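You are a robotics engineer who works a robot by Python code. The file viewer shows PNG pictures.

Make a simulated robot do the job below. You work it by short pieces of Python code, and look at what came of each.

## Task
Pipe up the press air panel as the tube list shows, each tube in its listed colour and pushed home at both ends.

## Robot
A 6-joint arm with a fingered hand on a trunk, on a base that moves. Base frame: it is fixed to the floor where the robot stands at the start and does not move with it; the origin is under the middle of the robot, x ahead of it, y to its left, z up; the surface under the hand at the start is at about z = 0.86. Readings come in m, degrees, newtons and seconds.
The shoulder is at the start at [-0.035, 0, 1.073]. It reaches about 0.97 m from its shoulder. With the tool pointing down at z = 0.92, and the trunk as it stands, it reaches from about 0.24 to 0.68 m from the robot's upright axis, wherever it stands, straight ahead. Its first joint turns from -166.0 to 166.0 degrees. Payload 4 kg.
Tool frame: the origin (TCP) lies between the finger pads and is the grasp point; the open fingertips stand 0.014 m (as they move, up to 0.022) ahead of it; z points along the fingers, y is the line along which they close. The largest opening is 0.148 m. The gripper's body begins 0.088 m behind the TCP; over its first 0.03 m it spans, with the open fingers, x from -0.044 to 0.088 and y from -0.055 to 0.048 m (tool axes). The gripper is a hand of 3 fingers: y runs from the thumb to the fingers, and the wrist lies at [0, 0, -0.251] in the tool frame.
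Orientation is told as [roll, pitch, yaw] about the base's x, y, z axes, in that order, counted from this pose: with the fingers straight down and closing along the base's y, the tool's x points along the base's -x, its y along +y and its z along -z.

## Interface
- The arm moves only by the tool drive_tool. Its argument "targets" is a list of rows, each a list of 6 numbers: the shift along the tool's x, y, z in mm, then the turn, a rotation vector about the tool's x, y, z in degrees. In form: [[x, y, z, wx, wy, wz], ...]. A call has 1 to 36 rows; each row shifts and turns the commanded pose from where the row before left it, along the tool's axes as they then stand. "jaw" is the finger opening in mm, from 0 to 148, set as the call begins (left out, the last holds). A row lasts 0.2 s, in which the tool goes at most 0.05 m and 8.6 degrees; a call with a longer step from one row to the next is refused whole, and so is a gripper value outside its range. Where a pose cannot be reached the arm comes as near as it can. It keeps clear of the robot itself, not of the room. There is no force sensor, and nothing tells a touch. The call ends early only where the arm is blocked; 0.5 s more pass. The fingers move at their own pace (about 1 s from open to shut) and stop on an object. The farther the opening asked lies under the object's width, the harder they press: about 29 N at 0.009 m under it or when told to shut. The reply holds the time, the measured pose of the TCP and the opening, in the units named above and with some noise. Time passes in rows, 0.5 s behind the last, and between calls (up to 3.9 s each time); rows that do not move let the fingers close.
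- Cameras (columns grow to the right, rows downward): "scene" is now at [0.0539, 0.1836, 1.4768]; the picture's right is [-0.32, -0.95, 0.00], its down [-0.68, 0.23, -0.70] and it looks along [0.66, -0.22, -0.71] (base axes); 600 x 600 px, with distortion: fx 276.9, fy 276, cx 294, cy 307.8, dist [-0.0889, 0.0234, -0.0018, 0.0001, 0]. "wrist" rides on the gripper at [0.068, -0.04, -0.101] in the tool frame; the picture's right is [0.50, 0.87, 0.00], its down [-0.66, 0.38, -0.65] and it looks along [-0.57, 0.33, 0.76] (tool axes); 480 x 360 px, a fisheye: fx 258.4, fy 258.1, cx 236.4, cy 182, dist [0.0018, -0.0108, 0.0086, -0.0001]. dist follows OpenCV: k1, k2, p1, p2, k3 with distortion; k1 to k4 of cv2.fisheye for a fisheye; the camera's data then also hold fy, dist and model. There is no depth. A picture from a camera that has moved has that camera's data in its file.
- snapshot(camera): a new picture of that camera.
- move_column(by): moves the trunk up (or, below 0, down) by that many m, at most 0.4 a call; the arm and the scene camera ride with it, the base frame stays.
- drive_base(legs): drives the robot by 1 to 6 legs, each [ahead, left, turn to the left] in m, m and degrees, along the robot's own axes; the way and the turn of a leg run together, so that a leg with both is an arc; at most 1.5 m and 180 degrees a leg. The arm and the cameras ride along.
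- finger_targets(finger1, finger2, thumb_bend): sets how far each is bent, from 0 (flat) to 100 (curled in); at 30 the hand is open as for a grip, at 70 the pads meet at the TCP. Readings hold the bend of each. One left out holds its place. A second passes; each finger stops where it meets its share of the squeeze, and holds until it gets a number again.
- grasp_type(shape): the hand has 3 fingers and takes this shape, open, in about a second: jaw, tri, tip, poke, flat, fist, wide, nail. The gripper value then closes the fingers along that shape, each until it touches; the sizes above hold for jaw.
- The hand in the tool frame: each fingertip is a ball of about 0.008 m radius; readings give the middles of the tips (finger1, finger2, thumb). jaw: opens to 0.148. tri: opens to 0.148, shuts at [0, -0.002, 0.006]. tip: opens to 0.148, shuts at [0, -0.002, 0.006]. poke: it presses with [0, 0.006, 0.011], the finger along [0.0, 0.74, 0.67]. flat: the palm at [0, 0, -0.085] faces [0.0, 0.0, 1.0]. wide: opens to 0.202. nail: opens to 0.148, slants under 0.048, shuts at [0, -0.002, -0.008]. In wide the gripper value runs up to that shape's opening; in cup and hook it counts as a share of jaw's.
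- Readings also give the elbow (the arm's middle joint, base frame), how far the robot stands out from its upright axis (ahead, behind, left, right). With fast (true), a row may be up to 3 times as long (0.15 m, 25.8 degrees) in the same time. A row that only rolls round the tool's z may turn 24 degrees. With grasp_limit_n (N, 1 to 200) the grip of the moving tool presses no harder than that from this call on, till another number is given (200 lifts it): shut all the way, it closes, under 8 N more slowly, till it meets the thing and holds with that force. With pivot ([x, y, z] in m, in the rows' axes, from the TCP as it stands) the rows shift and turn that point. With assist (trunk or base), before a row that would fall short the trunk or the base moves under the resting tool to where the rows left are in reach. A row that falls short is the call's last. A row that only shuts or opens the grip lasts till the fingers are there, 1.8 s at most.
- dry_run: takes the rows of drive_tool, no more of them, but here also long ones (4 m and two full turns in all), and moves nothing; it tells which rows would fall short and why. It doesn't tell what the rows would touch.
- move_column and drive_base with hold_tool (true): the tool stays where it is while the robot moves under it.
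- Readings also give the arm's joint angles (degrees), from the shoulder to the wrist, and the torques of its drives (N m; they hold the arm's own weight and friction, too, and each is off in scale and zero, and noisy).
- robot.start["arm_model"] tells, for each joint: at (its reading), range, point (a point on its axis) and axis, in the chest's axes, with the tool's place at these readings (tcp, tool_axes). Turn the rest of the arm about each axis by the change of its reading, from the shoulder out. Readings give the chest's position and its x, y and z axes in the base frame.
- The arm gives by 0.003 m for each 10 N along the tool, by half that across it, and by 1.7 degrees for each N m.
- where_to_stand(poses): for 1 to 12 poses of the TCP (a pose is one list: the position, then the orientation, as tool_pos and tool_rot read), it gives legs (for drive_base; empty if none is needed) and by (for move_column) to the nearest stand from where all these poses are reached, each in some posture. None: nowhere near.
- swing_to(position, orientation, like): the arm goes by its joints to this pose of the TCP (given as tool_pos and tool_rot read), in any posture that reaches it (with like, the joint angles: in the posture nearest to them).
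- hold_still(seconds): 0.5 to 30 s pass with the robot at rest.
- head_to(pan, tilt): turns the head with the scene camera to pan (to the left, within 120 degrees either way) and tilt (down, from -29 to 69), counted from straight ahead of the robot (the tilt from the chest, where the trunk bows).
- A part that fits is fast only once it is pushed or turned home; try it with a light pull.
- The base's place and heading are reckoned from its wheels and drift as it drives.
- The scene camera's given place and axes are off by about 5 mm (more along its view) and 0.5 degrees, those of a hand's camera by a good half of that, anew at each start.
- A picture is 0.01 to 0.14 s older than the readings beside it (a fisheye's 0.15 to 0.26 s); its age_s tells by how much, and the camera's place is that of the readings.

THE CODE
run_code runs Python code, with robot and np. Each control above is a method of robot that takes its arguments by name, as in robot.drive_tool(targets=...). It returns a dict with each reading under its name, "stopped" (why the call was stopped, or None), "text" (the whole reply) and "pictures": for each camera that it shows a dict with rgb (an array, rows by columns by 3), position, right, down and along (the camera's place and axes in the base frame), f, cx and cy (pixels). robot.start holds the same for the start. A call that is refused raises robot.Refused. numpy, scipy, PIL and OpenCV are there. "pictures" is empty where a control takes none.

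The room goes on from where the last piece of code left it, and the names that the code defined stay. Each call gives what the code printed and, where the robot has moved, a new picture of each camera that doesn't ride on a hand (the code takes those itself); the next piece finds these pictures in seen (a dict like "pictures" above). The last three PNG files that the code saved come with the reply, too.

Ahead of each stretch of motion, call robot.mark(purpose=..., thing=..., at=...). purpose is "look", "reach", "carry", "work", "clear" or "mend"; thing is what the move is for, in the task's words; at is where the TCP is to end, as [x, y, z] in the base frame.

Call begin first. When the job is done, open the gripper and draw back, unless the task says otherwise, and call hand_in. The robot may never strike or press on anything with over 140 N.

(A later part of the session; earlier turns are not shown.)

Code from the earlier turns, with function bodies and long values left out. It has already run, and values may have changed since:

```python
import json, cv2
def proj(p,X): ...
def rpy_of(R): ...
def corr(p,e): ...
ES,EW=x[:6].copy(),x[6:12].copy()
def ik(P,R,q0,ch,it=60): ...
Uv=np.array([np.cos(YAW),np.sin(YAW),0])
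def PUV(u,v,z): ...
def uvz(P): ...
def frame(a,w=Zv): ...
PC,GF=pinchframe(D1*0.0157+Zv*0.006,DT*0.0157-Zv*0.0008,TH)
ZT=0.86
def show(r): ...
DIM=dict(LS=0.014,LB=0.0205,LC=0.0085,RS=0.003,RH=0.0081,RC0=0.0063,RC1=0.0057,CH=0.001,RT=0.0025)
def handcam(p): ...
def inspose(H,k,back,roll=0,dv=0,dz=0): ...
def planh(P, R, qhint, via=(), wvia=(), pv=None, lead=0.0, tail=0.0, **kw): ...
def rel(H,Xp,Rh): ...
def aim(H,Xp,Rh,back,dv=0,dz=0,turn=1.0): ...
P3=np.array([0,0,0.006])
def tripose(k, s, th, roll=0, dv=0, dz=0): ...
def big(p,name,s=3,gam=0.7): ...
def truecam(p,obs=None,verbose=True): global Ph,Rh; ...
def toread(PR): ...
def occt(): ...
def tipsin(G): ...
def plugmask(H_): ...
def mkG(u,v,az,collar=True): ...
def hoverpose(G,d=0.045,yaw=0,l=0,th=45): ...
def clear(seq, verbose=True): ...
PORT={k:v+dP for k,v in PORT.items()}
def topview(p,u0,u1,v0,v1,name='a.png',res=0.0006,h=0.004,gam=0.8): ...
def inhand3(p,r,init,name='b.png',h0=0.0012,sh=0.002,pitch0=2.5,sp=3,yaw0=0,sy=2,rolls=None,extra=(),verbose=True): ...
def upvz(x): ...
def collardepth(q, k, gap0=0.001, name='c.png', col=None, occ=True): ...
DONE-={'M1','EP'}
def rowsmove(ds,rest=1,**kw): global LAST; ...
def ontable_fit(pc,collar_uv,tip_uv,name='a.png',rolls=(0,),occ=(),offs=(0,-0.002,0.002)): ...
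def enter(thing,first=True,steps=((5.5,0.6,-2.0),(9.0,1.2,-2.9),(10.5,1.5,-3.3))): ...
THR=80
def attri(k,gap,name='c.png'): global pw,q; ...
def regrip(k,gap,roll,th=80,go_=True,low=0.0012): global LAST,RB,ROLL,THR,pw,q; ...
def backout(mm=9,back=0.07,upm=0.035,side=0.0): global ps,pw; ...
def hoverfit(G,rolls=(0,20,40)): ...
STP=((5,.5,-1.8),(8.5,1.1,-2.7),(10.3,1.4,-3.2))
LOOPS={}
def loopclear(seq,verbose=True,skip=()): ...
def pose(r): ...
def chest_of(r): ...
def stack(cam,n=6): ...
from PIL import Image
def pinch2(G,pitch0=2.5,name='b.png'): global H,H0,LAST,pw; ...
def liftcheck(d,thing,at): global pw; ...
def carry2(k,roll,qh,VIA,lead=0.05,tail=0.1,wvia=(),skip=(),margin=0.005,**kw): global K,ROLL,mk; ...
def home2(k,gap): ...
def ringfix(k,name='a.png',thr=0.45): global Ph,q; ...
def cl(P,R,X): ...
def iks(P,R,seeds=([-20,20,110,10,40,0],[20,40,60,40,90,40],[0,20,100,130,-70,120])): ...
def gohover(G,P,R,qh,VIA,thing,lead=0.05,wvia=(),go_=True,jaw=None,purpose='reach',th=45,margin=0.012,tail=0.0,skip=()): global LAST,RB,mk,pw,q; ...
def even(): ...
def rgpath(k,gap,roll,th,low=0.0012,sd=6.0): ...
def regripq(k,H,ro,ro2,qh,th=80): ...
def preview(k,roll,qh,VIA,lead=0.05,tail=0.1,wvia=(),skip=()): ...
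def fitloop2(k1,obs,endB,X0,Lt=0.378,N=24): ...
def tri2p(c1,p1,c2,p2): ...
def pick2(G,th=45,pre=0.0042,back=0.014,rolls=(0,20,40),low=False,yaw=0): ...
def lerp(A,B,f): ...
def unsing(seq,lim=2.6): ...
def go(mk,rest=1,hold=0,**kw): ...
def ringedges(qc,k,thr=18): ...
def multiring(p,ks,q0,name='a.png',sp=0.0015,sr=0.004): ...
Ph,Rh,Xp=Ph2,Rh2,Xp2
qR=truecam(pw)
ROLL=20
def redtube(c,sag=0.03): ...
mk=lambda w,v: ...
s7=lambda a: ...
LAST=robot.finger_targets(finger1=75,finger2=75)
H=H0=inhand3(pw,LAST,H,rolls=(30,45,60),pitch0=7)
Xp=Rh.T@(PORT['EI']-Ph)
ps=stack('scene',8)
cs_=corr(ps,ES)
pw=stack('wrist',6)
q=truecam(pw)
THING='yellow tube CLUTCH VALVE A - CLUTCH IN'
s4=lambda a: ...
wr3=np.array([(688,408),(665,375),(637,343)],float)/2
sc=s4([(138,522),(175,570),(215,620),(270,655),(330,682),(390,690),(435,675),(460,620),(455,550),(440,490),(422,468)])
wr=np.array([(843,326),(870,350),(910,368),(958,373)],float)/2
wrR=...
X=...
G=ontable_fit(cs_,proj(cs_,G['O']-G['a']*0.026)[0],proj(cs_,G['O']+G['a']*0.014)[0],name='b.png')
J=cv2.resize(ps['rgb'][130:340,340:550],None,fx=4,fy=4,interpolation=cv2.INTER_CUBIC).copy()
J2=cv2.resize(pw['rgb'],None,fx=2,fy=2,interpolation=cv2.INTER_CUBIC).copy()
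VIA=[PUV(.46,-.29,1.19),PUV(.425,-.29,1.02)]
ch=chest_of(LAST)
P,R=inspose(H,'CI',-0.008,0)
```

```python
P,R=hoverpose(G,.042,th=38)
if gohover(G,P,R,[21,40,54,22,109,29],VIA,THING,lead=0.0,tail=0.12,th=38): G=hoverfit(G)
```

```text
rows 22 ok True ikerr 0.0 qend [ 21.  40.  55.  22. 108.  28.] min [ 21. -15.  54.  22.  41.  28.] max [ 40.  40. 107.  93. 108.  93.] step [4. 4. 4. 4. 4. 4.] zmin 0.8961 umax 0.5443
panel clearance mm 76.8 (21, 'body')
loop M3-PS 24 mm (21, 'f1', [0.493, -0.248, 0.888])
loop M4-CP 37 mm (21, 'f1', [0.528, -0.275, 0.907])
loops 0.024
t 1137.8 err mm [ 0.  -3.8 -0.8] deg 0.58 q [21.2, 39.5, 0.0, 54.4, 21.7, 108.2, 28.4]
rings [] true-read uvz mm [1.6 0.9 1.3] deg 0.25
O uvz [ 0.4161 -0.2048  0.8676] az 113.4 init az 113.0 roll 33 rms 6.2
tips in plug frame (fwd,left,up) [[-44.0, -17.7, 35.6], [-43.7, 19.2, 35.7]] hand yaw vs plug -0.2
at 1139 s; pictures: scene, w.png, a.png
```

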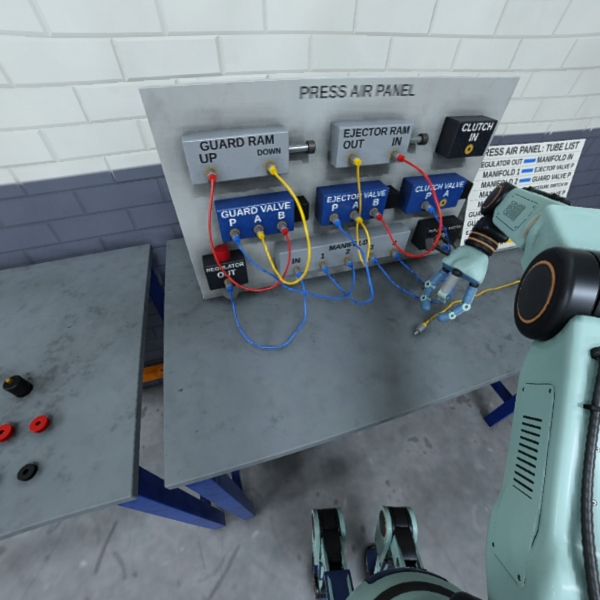

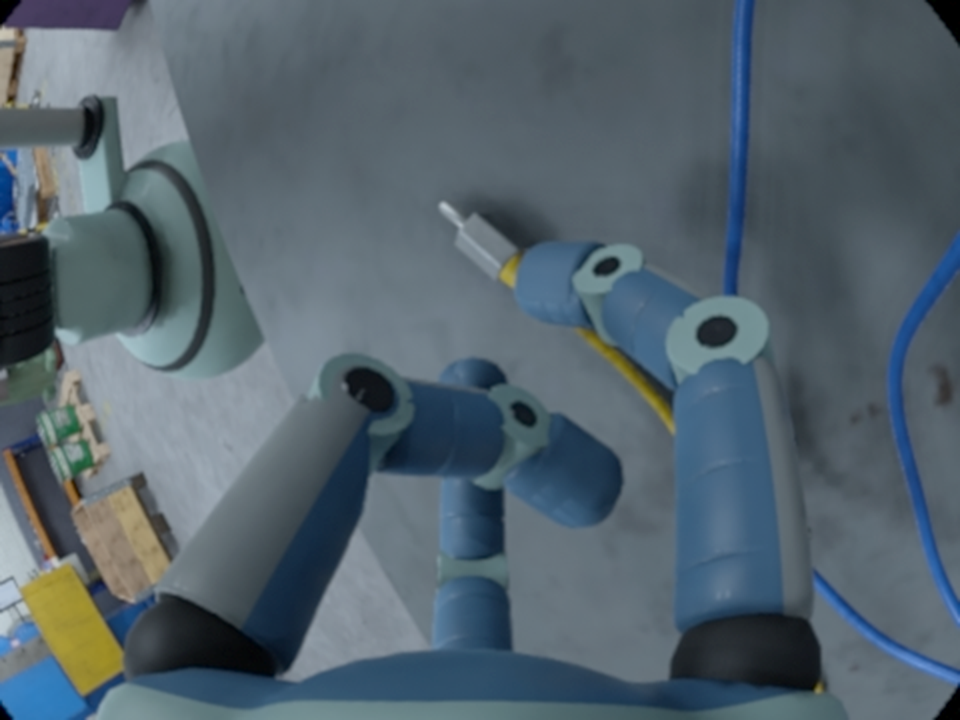

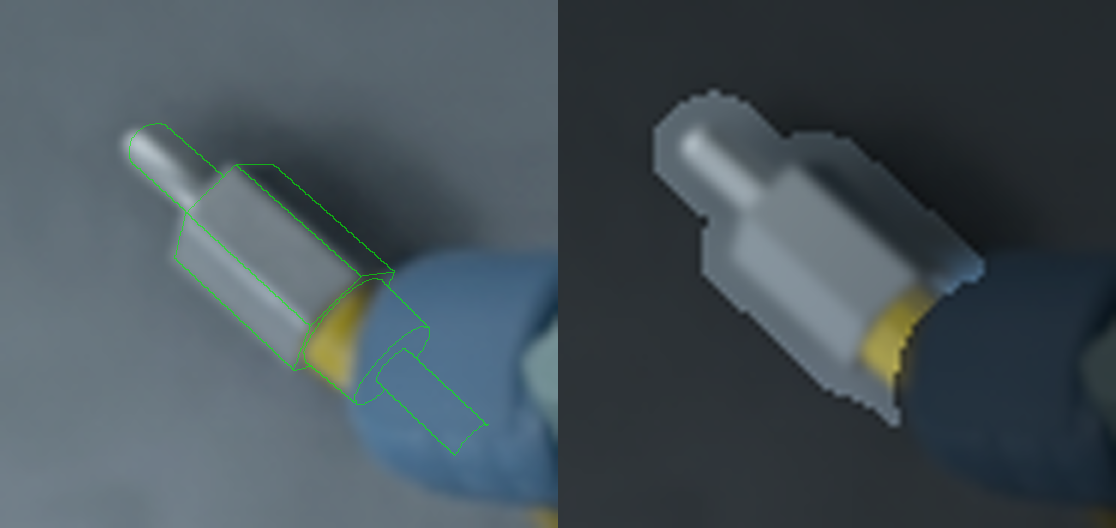

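```python
G=pick2(G,th=39); print('even',even())
```

```text
t 1141.2 err mm [-0.4  0.9  4.8] deg 0.3 q [19.9, 37.3, 0.0, 65.3, 22.2, 101.2, 26.2]
bench force [ -0.7   1.2 -13. ]
rings [] true-read uvz mm [ 1.1 -0.9  0.2] deg 0.14
O uvz [ 0.4188 -0.2043  0.8686] az 111.2 init az 112.9 roll 10 rms 8.1
tips in plug frame (fwd,left,up) [[-13.2, -14.8, 1.1], [-13.0, 20.4, 0.8]] hand yaw vs plug 2.4
NOT CLOSED
1141.2 fingers [63.0, 64.0, 100.0] [[0.0178, 0.0113, 0.0058], [-0.0173, 0.0101, 0.007], [0.0002, 0.0273, -0.0372]] 0.0355
even True
at 1141 s; pictures: scene, a.png
```

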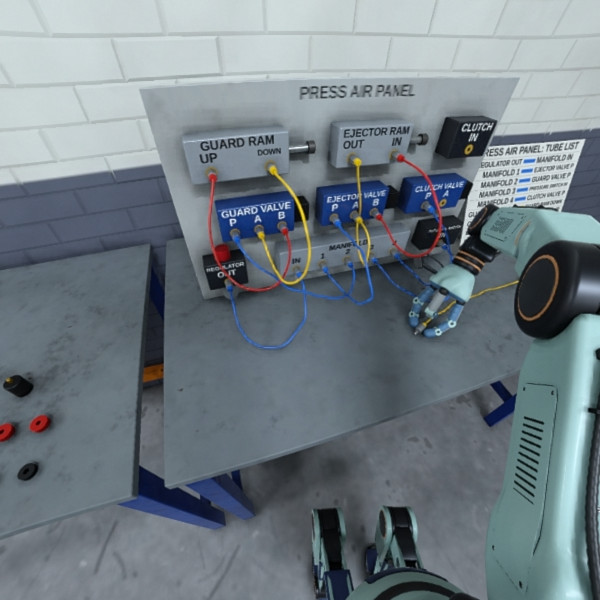

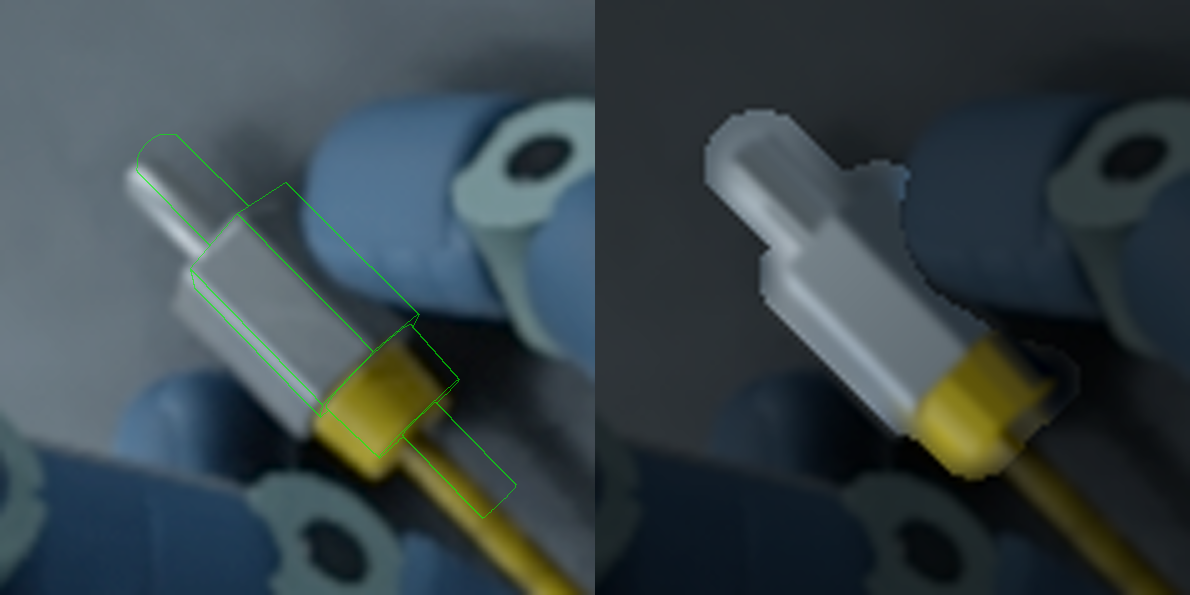

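```python
l_=frame(G['a'])[:,1]; G2=dict(G); G2['O']=G['O']+l_*0.0028
G=ontable_fit(q,proj(q,G2['O']-G2['a']*0.026)[0],proj(q,G2['O']+G2['a']*0.014)[0],occ=occt(),rolls=(25,33,40),offs=(0,0.0008)); t=tipsin(G); c=t[:2].mean(0)
if abs(c[1])<1.8 and -15.8<c[0]<-11.5: pinch2(G,pitch0=7.6); print('even',even())
```

```text
O uvz [ 0.4154 -0.2061  0.8677] az 114.9 init az 113.4 roll 34 rms 9.1
tips in plug frame (fwd,left,up) [[-14.0, -17.7, 1.1], [-11.5, 17.3, 0.9]] hand yaw vs plug -1.3
1142.0 fingers [66.0, 67.0, 100.0] [[0.014, 0.0048, 0.0056], [-0.0139, 0.0037, 0.006], [0.0002, 0.0273, -0.0372]] 0.0365
1142.9 fingers [67.0, 69.0, 100.0] [[0.0131, 0.003, 0.0051], [-0.0125, 0.0013, 0.0047], [0.0002, 0.0273, -0.0372]] 0.0375
pitch before 5.7 F [-0.3  0.4 -0.5]
pinch in plug frame mm [-11.8  -0.1   2.6] yaw,pitch [1.4 8.3] roll 43 tip(G) [29.4  0.4  6. ] rms 7.64
even True
at 1143 s; pictures: scene, a.png, b.png
```

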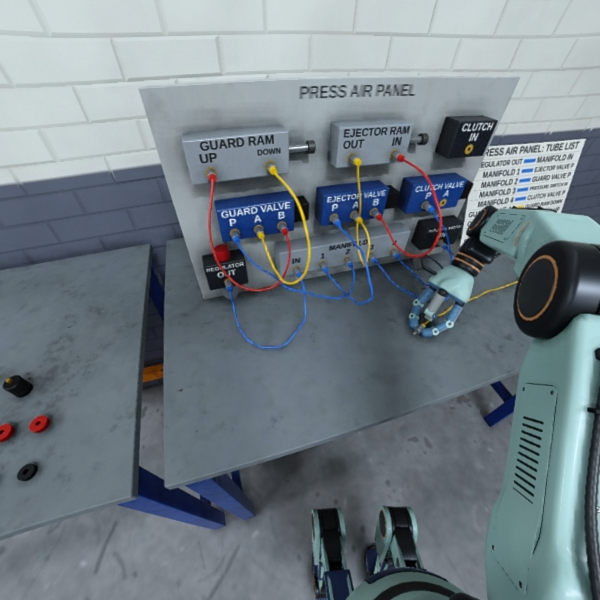

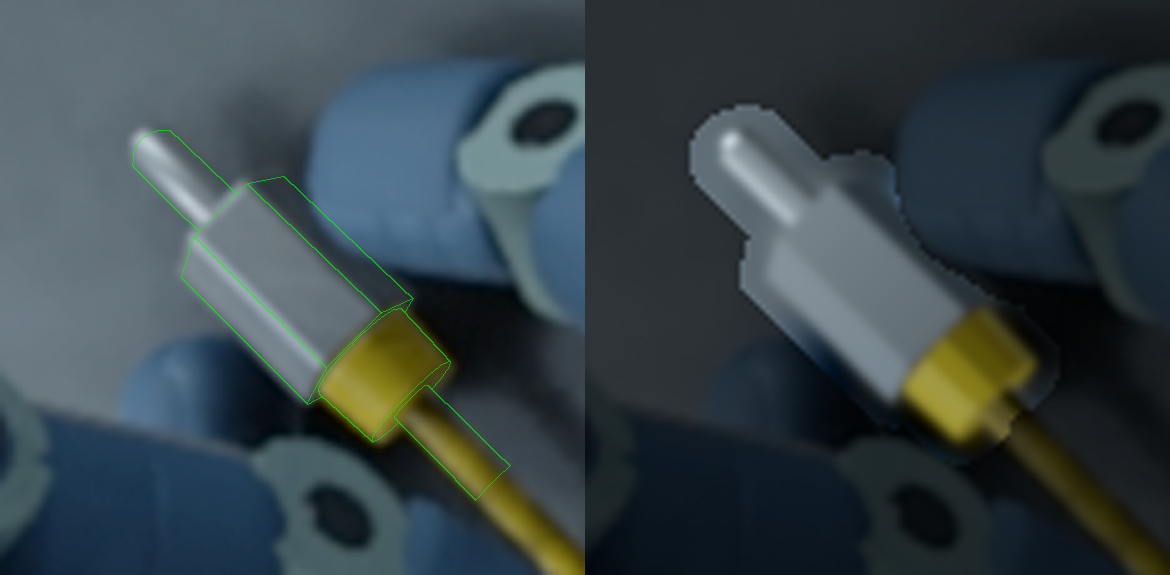

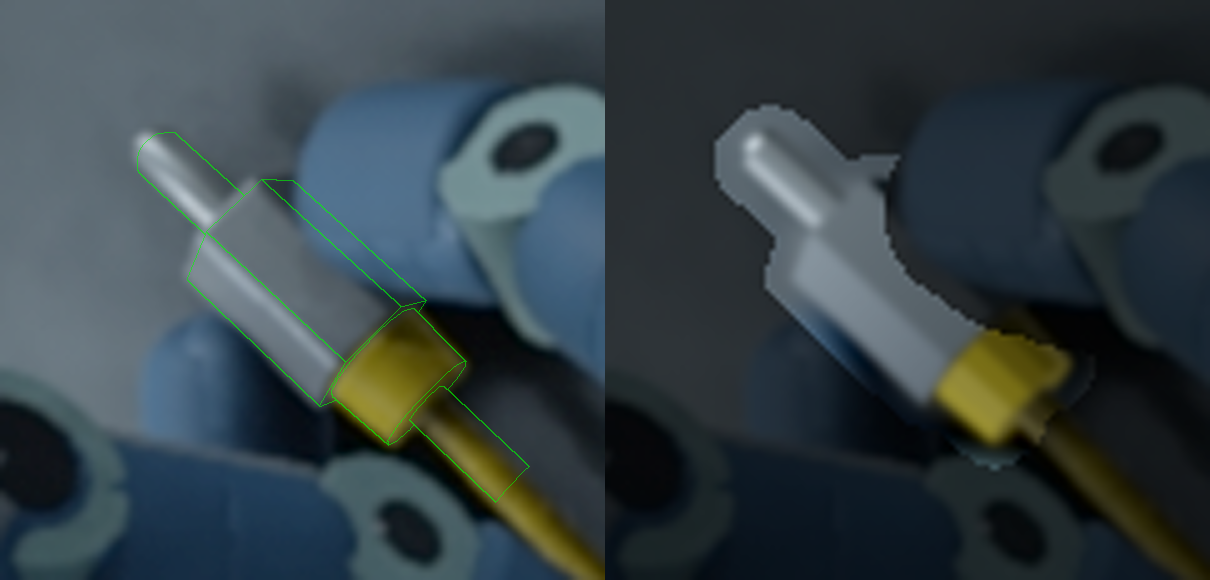

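```python
ok=liftcheck(PUV(-.006,.010,.010),THING,inspose(H,'CA',.014,10)[0]); print(ok,even())
pw=stack('wrist',8); H=H0=inhand3(pw,LAST,H,rolls=(30,45,60),pitch0=7)
VIA=[PUV(.378,-.158,.905),PUV(.385,-.195,.965),PUV(.43,-.275,1.06),PUV(.505,-.335,1.112),PUV(.548,-.343,1.085)]
WV=[(30,92,42),(38,80,75),(40,72,108)]
sq=preview('CA',10,[25,32,44,38,72,136],VIA,lead=0.0,tail=0.08,wvia=WV)
tail=PUV(.481,-.61,ZT+.007)
for P_,R_ in sq[::2]:
    c=P_+R_@(H['O']-H['a']*0.028); d=tail-c; h=c[2]-tail[2]; dh=np.linalg.norm(d[:2]); mx=np.sqrt(max(.38**2-h*h,0))
    if dh>mx: tail[:2]=c[:2]+d[:2]*mx/dh
    print(uvz(c).round(3),uvz(tail).round(3),round(np.linalg.norm(tail-c),3))
```

```text
tips [[0.0131, 0.003, 0.0051], [-0.0125, 0.0013, 0.0047]] dist 25.7
True True
pinch in plug frame mm [-11.9  -0.1   2.7] yaw,pitch [1.3 8.7] roll 42 tip(G) [29.4  0.3  6.2] rms 7.66
rows 20 ok True ikerr 0.0 qend [ 26.  27.  52.  37.  69. 136.] min [19.  7. 52. 22. 69. 26.] max [ 33.  35.  89.  40. 100. 136.] step [ 2.  5.  7.  2.  3. 10.] zmin 0.8689 umax 0.5885
panel clearance mm 32.6 (19, 'f21')
loop M3-PS 27 mm (0, 'f1', [0.499, -0.237, 0.892])
loop M4-CP 15 mm (19, 'f2', [0.586, -0.309, 1.045])
loop EB-EI 4 mm (3, 'cam', [0.466, -0.161, 1.051])
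True 0.033 0.004 True {'M3-PS': 70, 'M4-CP': 36, 'EB-EI': 70}
0 [ 19.  34.  71.  23. 100.  27.] [ 0.41  -0.197  0.878] az 113 el -5
2 [20. 25. 84. 27. 96. 33.] [ 0.379 -0.159  0.901] az 104 el -3
4 [24. 18. 87. 30. 92. 43.] [ 0.381 -0.175  0.938] az 90 el -8
6 [27. 13. 89. 33. 87. 53.] [ 0.386 -0.199  0.971] az 76 el -12
8 [30. 10. 89. 36. 83. 64.] [ 0.395 -0.221  1.   ] az 61 el -14
10 [32.  8. 86. 38. 79. 77.] [ 0.411 -0.25   1.033] az 45 el -14
12 [33.  8. 82. 39. 75. 91.] [ 0.434 -0.28   1.065] az 30 el -13
14 [ 33.  11.  72.  40.  72. 107.] [ 0.472 -0.316  1.099] az 16 el -9
16 [ 30.  18.  61.  39.  70. 125.] [ 0.526 -0.34   1.103] az 4 el -7
18 [ 27.  26.  53.  37.  69. 136.] [ 0.571 -0.343  1.066] az 0 el -9
19 [ 26.  27.  52.  37.  69. 136.] [ 0.577 -0.343  1.06 ] az 0 el -9
[ 0.415 -0.208  0.879] [ 0.477 -0.583  0.868] 0.38
[ 0.382 -0.17   0.901] [ 0.467 -0.54   0.868] 0.38
[ 0.381 -0.187  0.94 ] [ 0.467 -0.54   0.868] 0.369
[ 0.384 -0.211  0.973] [ 0.467 -0.54   0.868] 0.355
[ 0.39  -0.232  1.002] [ 0.467 -0.54   0.868] 0.344
[ 0.403 -0.258  1.035] [ 0.467 -0.54   0.868] 0.333
[ 0.424 -0.286  1.068] [ 0.467 -0.54   0.868] 0.325
[ 0.461 -0.32   1.101] [ 0.467 -0.54   0.868] 0.32
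[ 0.514 -0.341  1.104] [ 0.467 -0.54   0.868] 0.312
[ 0.559 -0.344  1.068] [ 0.467 -0.54   0.868] 0.294
at 1144 s; pictures: scene, b.png
```

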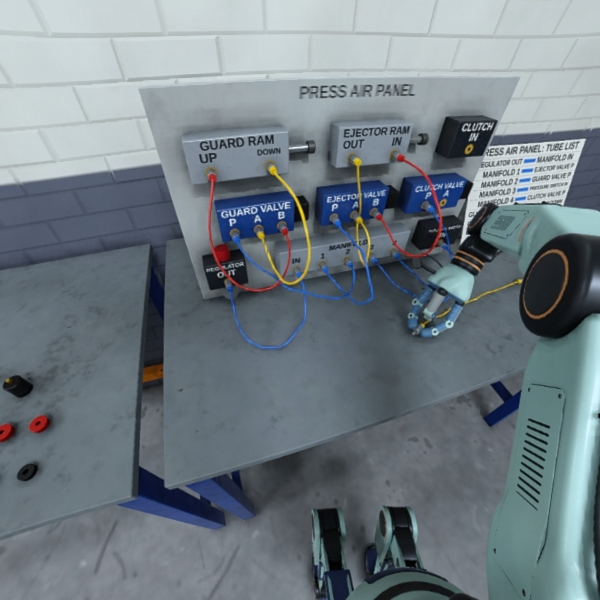

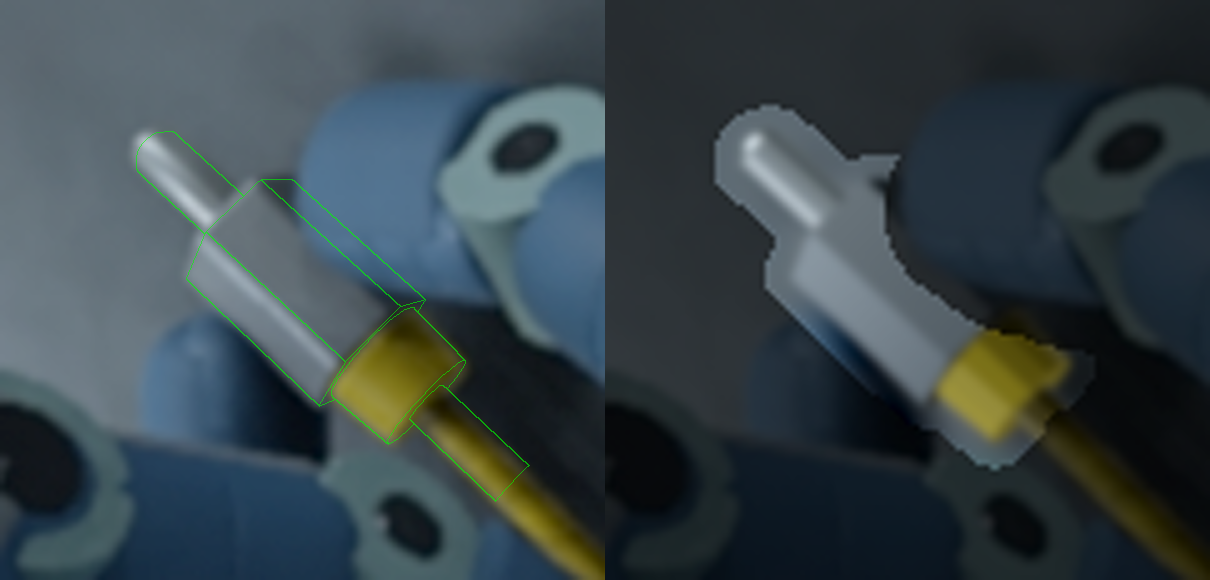

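```python
VIA=[PUV(.362,-.17,.888),PUV(.362,-.215,.945),PUV(.42,-.29,1.055),PUV(.505,-.337,1.112),PUV(.548,-.343,1.085)]
P,R=inspose(H,'CA',0.014,10); sq=planh(P,R,np.array([25,32,44,38,72,136.]),via=VIA,lead=0.0,tail=0.08,wvia=WV,w=7.5,v=0.034); m=loopclear(sq)
if m>0.012:
    e=carry2('CA',10,[25,32,44,38,72,136],VIA,lead=0.0,tail=0.08,wvia=WV,pitch0=8.5,sp=2.5)
    ps=stack('scene',8); cs_=corr(ps,ES); topview(ps,0.24,0.62,-0.72,-0.20,name='a.png',res=0.0006)
```

```text
loop M3-PS 27 mm (0, 'f1', [0.499, -0.237, 0.892])
loop M4-CP 15 mm (20, 'f2', [0.586, -0.309, 1.045])
loop EB-EI 34 mm (1, 'cam', [0.485, -0.158, 1.045])
rows 21 ok True ikerr 0.0 qend [ 26.  27.  52.  37.  69. 136.] min [19.  8. 52. 22. 69. 26.] max [ 35.  35.  91.  40. 100. 136.] step [2. 4. 7. 2. 2. 9.] zmin 0.8676 umax 0.5885
panel clearance mm 32.6 (20, 'f21')
loop M3-PS 27 mm (0, 'f1', [0.499, -0.237, 0.892])
loop M4-CP 15 mm (20, 'f2', [0.586, -0.309, 1.045])
loop EB-EI 34 mm (1, 'cam', [0.485, -0.158, 1.045])
t 1148.7 err mm [-0.5 -0.2 -0.6] deg 0.23 q [26.3, 27.2, 0.0, 52.0, 37.4, 69.3, 135.7]
1148.7 fingers [67.0, 69.0, 100.0] [[0.0131, 0.003, 0.0051], [-0.0125, 0.0013, 0.0047], [0.0002, 0.0273, -0.0372]] 0.038
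pinch in plug frame mm [-12.   -0.1   4. ] yaw,pitch [-0.3 10.6] roll 33 tip(G) [29.7 -0.4  5.8] rms 3.95
  CA [ 1.4 -1.7] q 0.042 r 9.86 True
rings ['CA'] cam shift uvz mm [ 0.8 -0.2  0.3] res px [-0.02 -0.01]
tip-port uvz mm [-15.4  -3.1  -0.7] yaw,pitch [-1.8  1.9]
patches ['CA', 'CAl', 't0', 't1', 't2', 't3', 't4', 't5']
at 1149 s; pictures: scene, b.png, w.png, a.png
```

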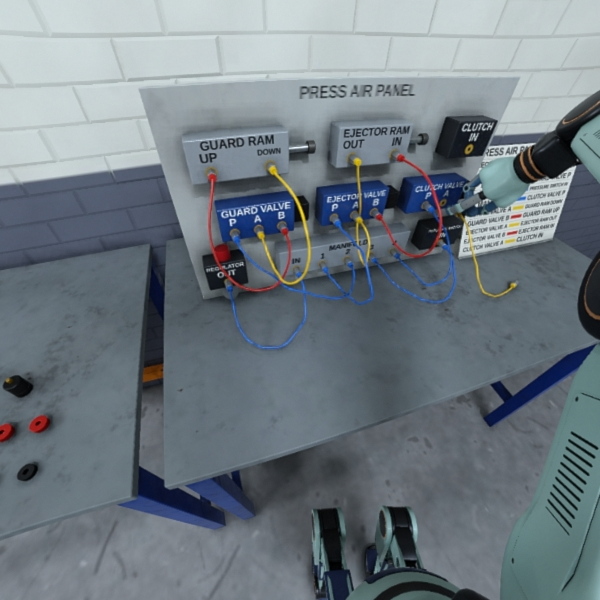

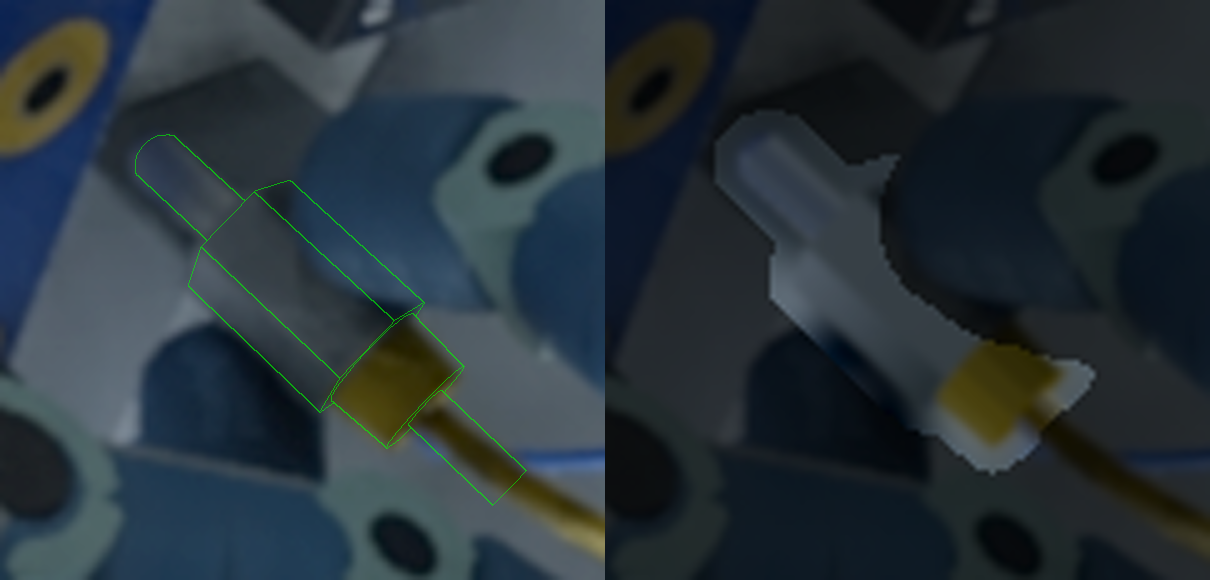

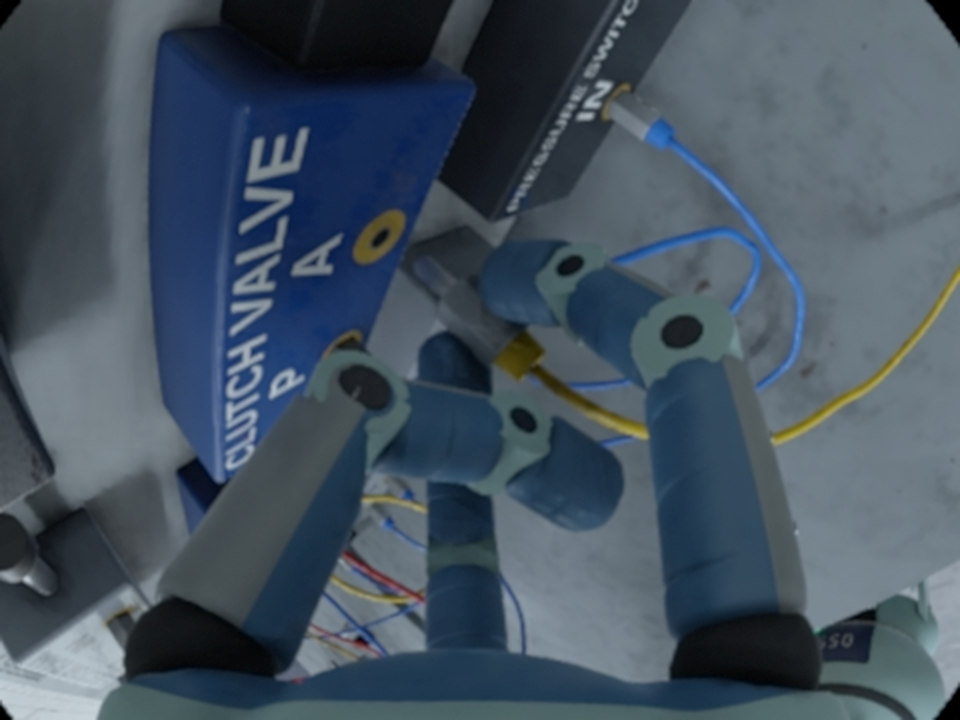

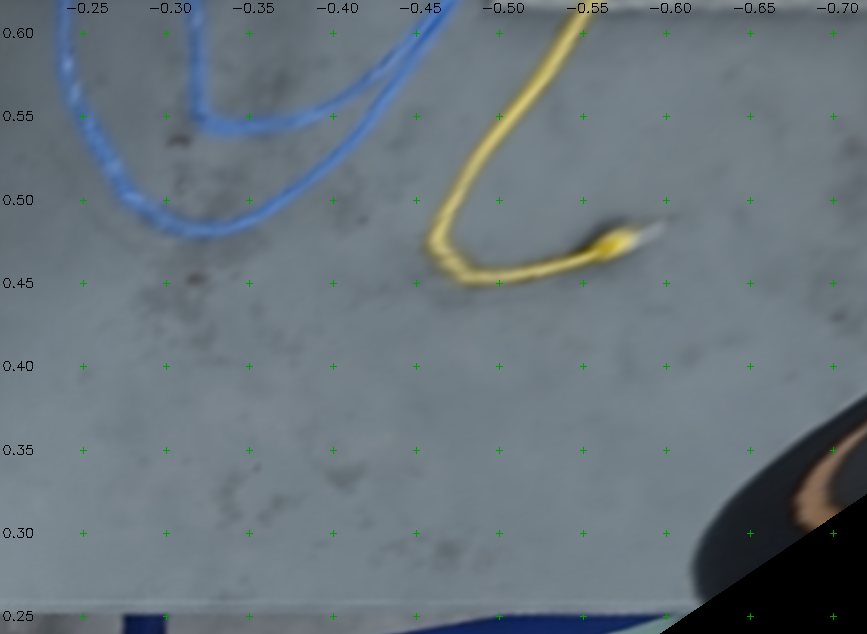

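```python
p_=stack('wrist',24); hq=handcam(p_)
c=proj(hq,H['O']-H['a']*0.006)[0].round().astype(int); I=p_['rgb'][c[1]-40:c[1]+40,c[0]-40:c[0]+40].astype(float); lo,hi=np.percentile(I,2),np.percentile(I,85); I=(255*np.clip((I-lo)/(hi-lo),0,1)**0.9).astype(np.uint8); J=cv2.resize(I,None,fx=10,fy=10,interpolation=cv2.INTER_CUBIC); J2=J.copy()
ry=H['O']-hq['position']; nn=np.cross(ry,H['a']); nn/=np.linalg.norm(nn)
for s_,r_ in ((0.0141,0),(0.012,.0029),(0.007,.0029),(0.002,.0029),(-0.0205,.0062),(-0.0272,.0058)):
    for sg in (-1,0,1):
        u_=((proj(hq,H['O']+H['a']*s_+nn*r_*sg)[0]-c+40+.5)*10).astype(int); cv2.circle(J2,tuple(int(z) for z in u_),3,(0,255,0),-1)
Image.fromarray(np.concatenate([J,J2],1)).save('a.png'); print(clear([aim(H,Xp,Rh,-0.009)]))
```

```text
panel clearance mm 6.8 (0, 'f21')
0.0067747764108023745
at 1149 s; pictures: a.png
```

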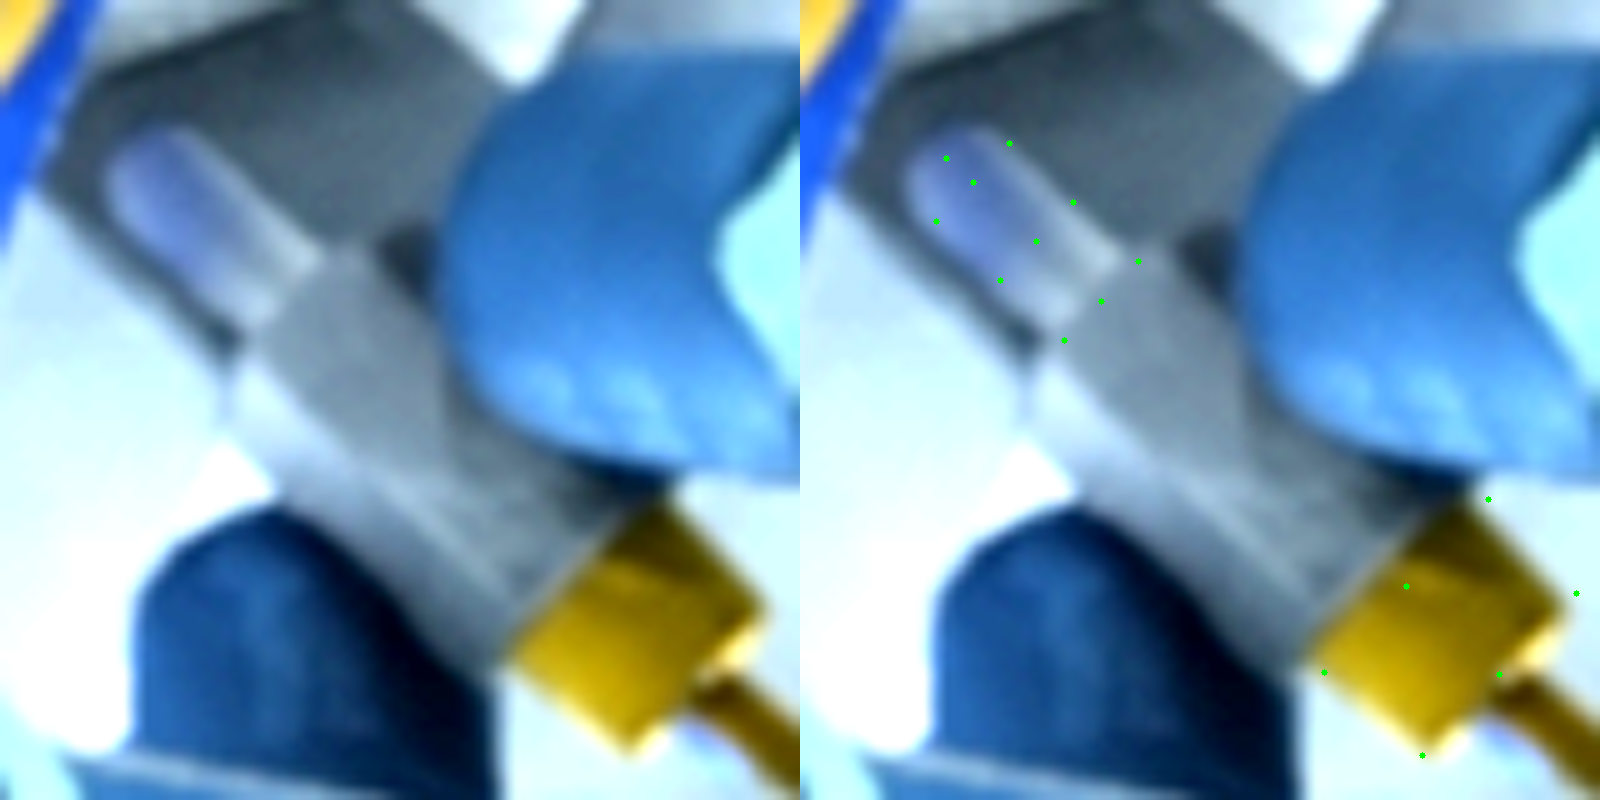

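```python
if (proj(hq,H['O']+nn*1e-3)[0]-proj(hq,H['O'])[0])[1]<0: nn=-nn
H=dict(H); H['O']=H['O']+nn*0.00028+H['a']*0.0002; H['tip']=H['O']+H['a']*DIM['LS']; H0=H; MK=plugmask(H0); rel(H,Xp,Rh)
dep=enter(THING,steps=STP); print(dep)
```

```text
tip-port uvz mm [-15.2  -2.9  -0.5] yaw,pitch [-1.8  1.9]
t 1149.9 err mm [-1.6 -0.5  0. ] deg 0.12 q [24.8, 33.1, 0.0, 40.1, 34.8, 75.6, 139.7]
mouth hand [ 2.1 -0.3  0.5] collar shift fwd,side [-0.1 -0.1] cc 0.949 depth 2.0 F [-0.4  0.3  0.9]
t 1152.4 err mm [-0.  -0.1  0.4] deg 0.14 q [24.7, 33.7, 0.0, 39.0, 34.6, 76.0, 140.2]
5 hand [ 3.8 -0.2  0.6] collar shift fwd,side [-0.3 -0.6] cc 0.943 depth 3.5 F [1.4 0.4 0. ]
t 1153.3 err mm [-0.3  0.  -0.4] deg 0.1 q [24.4, 35.0, 0.0, 36.4, 34.2, 76.9, 141.2]
8.5 hand [ 7.5 -0.1  1.8] collar shift fwd,side [-1.  -0.5] cc 0.932 depth 6.5 F [2.8 0.5 0.5]
6.464062054313393
at 1153 s; pictures: scene, a.png
```

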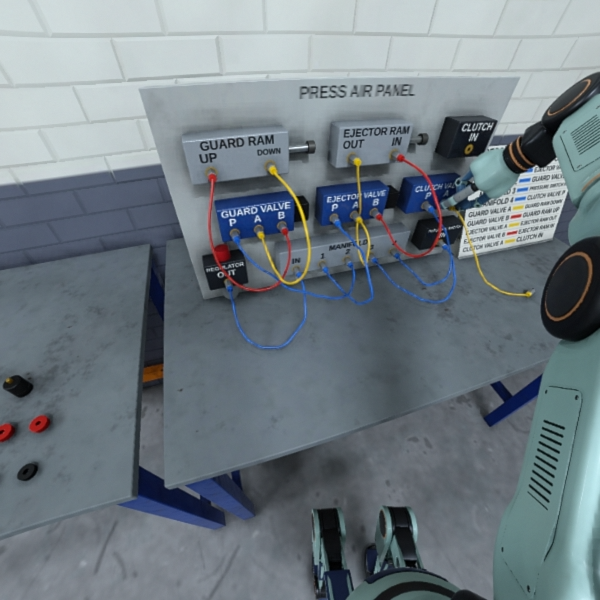

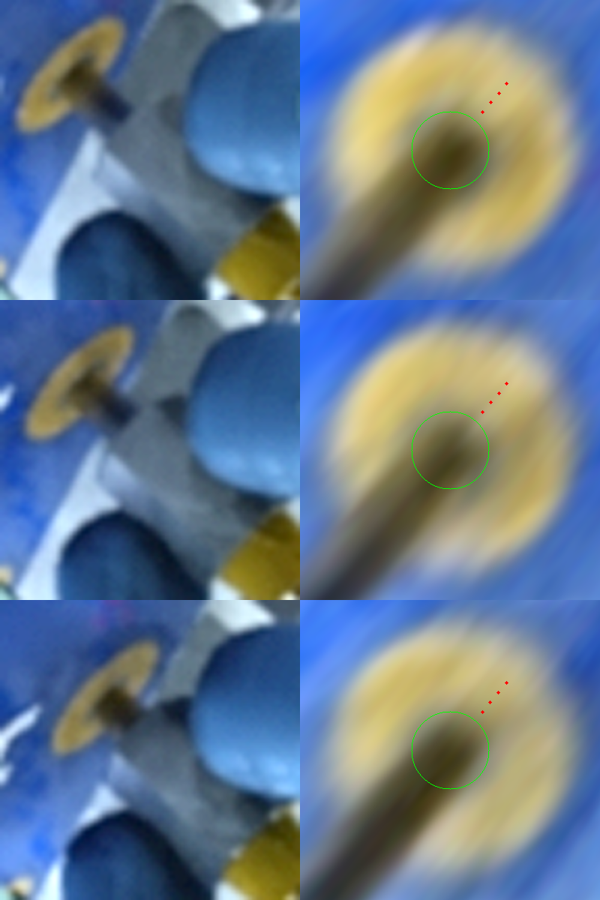

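```python
gap=0.0141-dep/1000
for ro,th in ((25,75),(32,74),(40,73)):
    sq=rgpath('CA',gap,ro,th); print(ro,th,round(loopclear(sq,verbose=False),4),round(clear(sq,False),3))
sq=rgpath('CA',gap,32,74)
if loopclear(sq)>0.005:
    regrip('CA',gap,32,th=74); show(LAST); ringfix('CA'); f=collardepth(q,'CA',gap0=gap,name='b.png'); big(pw,'w.png',2)
```

```text
25 75 0.0072 0.026
32 74 0.0091 0.026
40 73 0.0114 0.026
loop M4-CP 9 mm (8, 'f2', [0.586, -0.309, 1.045])
t 1157.3 err mm [-0.   1.7 -0.6] deg 0.26 q [31.8, 20.4, 0.0, 89.9, 99.9, 57.9, 95.6]
rings ['CI'] true-read uvz mm [-0.  -2.3 -1. ] deg 0.23
P3 [-36.1   2.6  -4.2]
1157.3 jaw [62.0, 62.0, 62.0] [[0.0207, 0.0121, 0.0067], [-0.0198, 0.012, 0.0054], [-0.0005, -0.0223, 0.0061]] 0.0295
26 ring centre v,z mm [-0.82  0.13] rms 0.15
P3 [-36.1   3.4  -4.4]
CA gap mm 6.7 off [ 0.4 -0.4] rms 8.4
at 1157 s; pictures: scene, a.png, b.png, w.png
```

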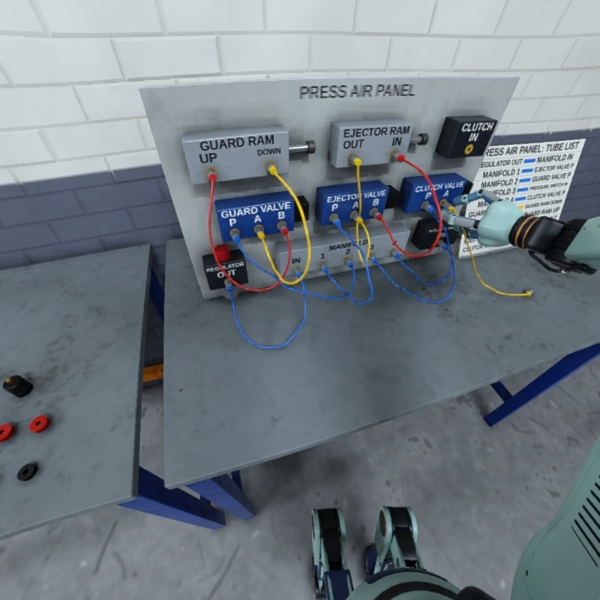

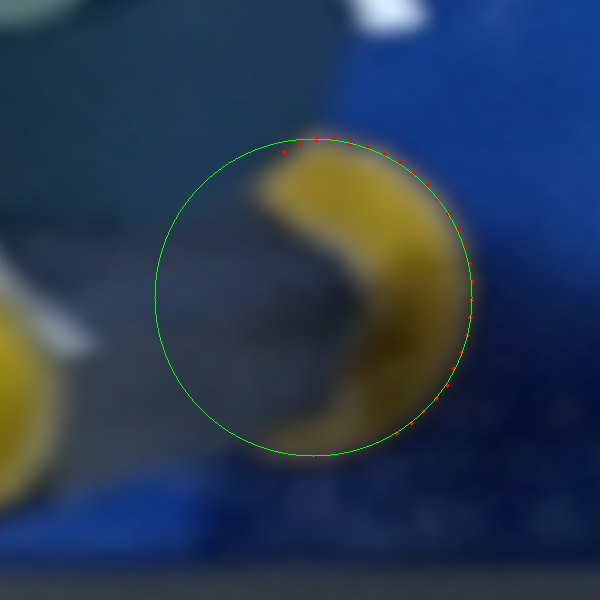

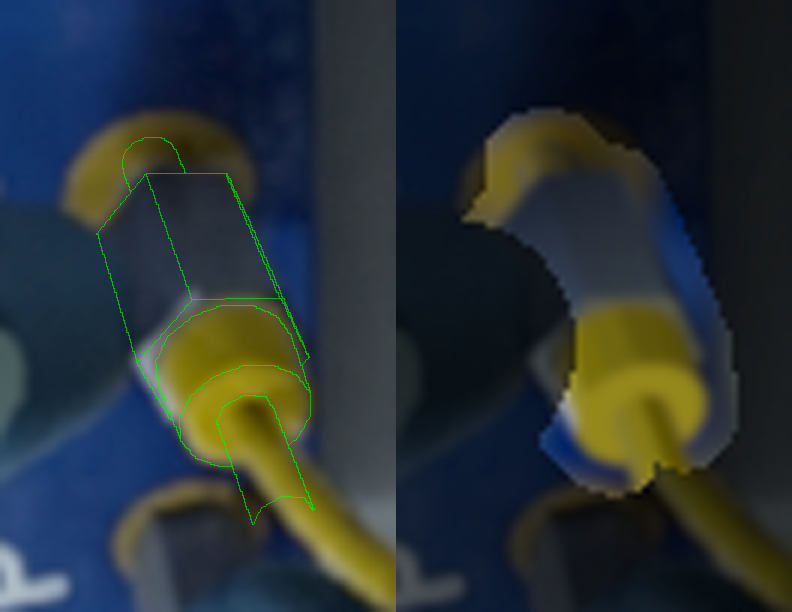

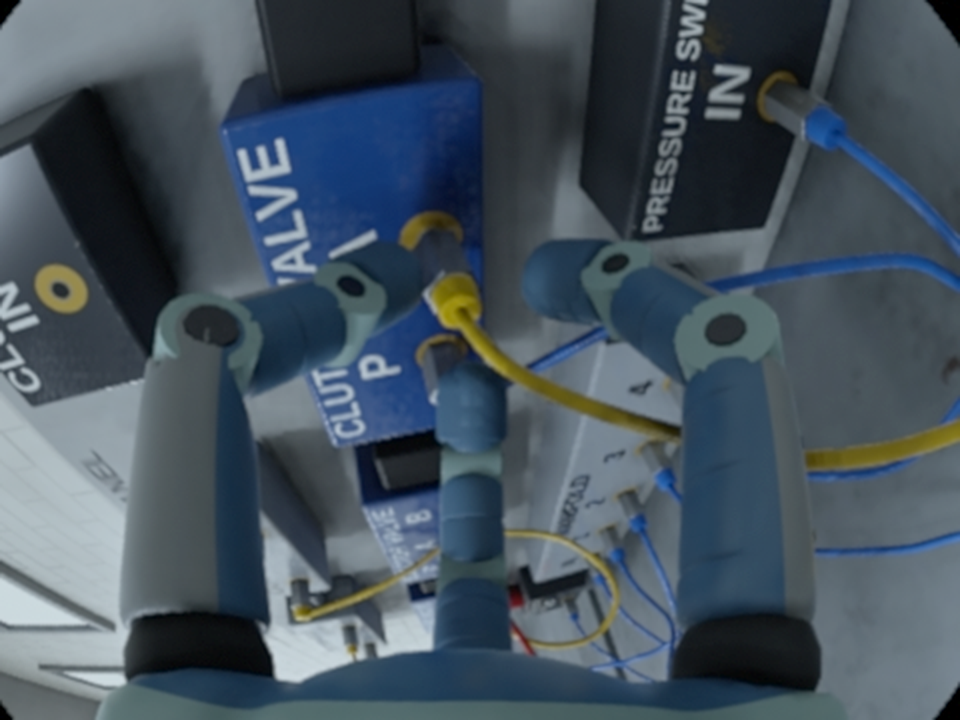

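```python
T_=toread(tripose('CA',0.0067+0.0305,THR,ROLL,**upvz(-0.0012))); d=T_[0]+T_[1]@P3-(pose(LAST)[0]+pose(LAST)[1]@P3); print(uvz(d)*1000)
rowsmove([d],rest=0); attri('CA',0.0067); ringfix('CA')
f=home2('CA',0.0067); print(f); ringfix('CA'); f=collardepth(q,'CA',gap0=.001,name='a.png')
```

```text
[-1.1254 -2.8174  3.3519]
rings ['CI'] true-read uvz mm [ 1.7 -0.1 -2.1] deg 0.2
P3 [-36.6   1.1  -1.7]
27 ring centre v,z mm [-0.61  0.67] rms 0.08
P3 [-36.6   1.7  -2.3]
trim [ 0.1 -1.1  1.3]
1159.1 jaw [68.0, 69.0, 70.0] [[0.0094, 0.0061, 0.0062], [-0.0088, 0.005, 0.0062], [-0.0001, -0.0079, 0.0061]] 0.0034
F [ 3.2  0.5 -0.4] P3 [-39.9  -2.6   0.2] tips u [-41.5 -41.1 -37.6]
1161.5 jaw [70.0, 71.0, 71.0] [[0.0073, 0.0047, 0.0046], [-0.0058, 0.0029, 0.0051], [-0.0011, -0.0048, 0.0034]] 0.0029
F [26.7 -2.4  2.7] P3 [-33.2  -2.4   3. ] tips u [-35.9 -34.8 -34.3]
[26.7 -2.4  2.7]
13 ring centre v,z mm [-0.56  0.27] rms 0.11
P3 [-33.2  -1.8   2.7]
CA gap mm 0.6 off [-0.4 -0.1] rms 5.3
at 1162 s; pictures: scene, b.png, c.png, a.png
```

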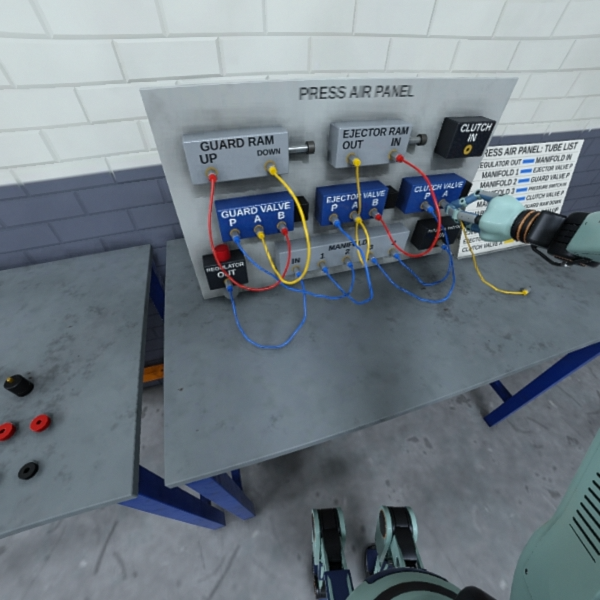

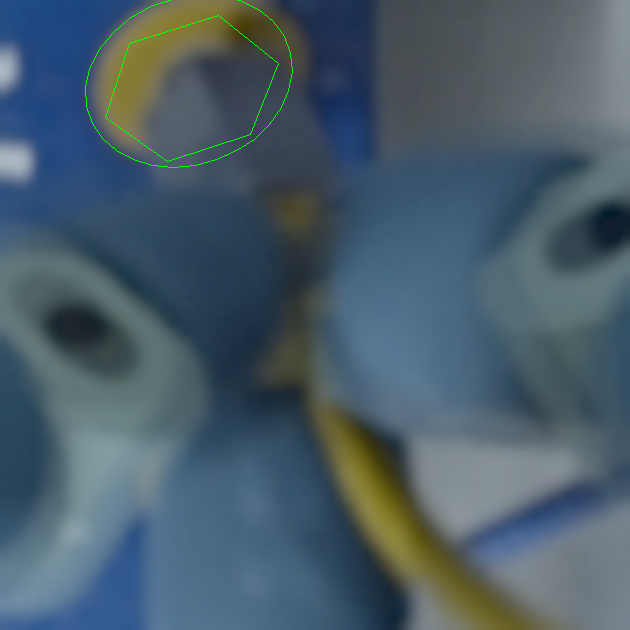

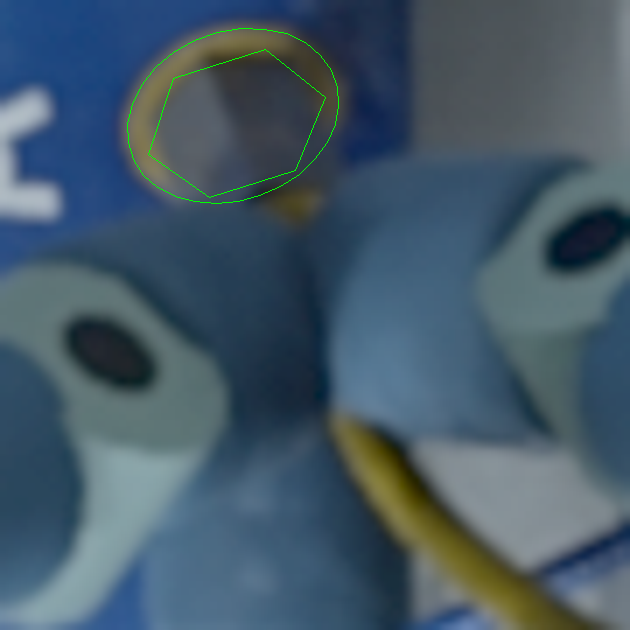

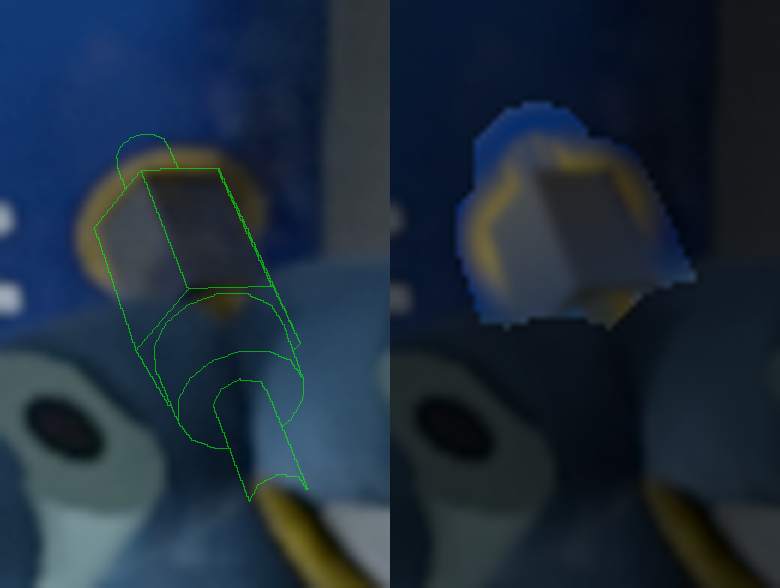

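```python
DONE.add('CA'); backout(9,back=.08,upm=.06); q=truecam(pw); ringfix('CA'); f=collardepth(q,'CA',gap0=.0005,name='b.png',occ=False); show(LAST)
ps=stack('scene',10); cs_=corr(ps,ES); topview(ps,0.28,0.62,-0.72,-0.25,name='a.png',res=0.0005); big(pw,'w.png',2)
```

```text
unloaded F [ 8.4 -1.3  0.7]
t 1164.7 err mm [ 1.2 -0.2  0.4] deg 0.1 q [42.2, 15.6, 0.0, 89.5, 93.3, 67.2, 102.7]
rings ['CI'] true-read uvz mm [-0.1 -2.2 -1.5] deg 0.25
1 ring centre v,z mm [-1.19 -0.39] rms 0.0
P3 [-112.1  -34.1   53.4]
CA gap mm 1.2 off [0.2 0.4] rms 7.4
1164.7 jaw [61.0, 61.0, 61.0] [[0.022, 0.0129, 0.0058], [-0.0223, 0.0138, 0.0053], [-0.0006, -0.0253, 0.0057]] 0.0347
at 1165 s; pictures: scene, b.png, a.png, w.png
```

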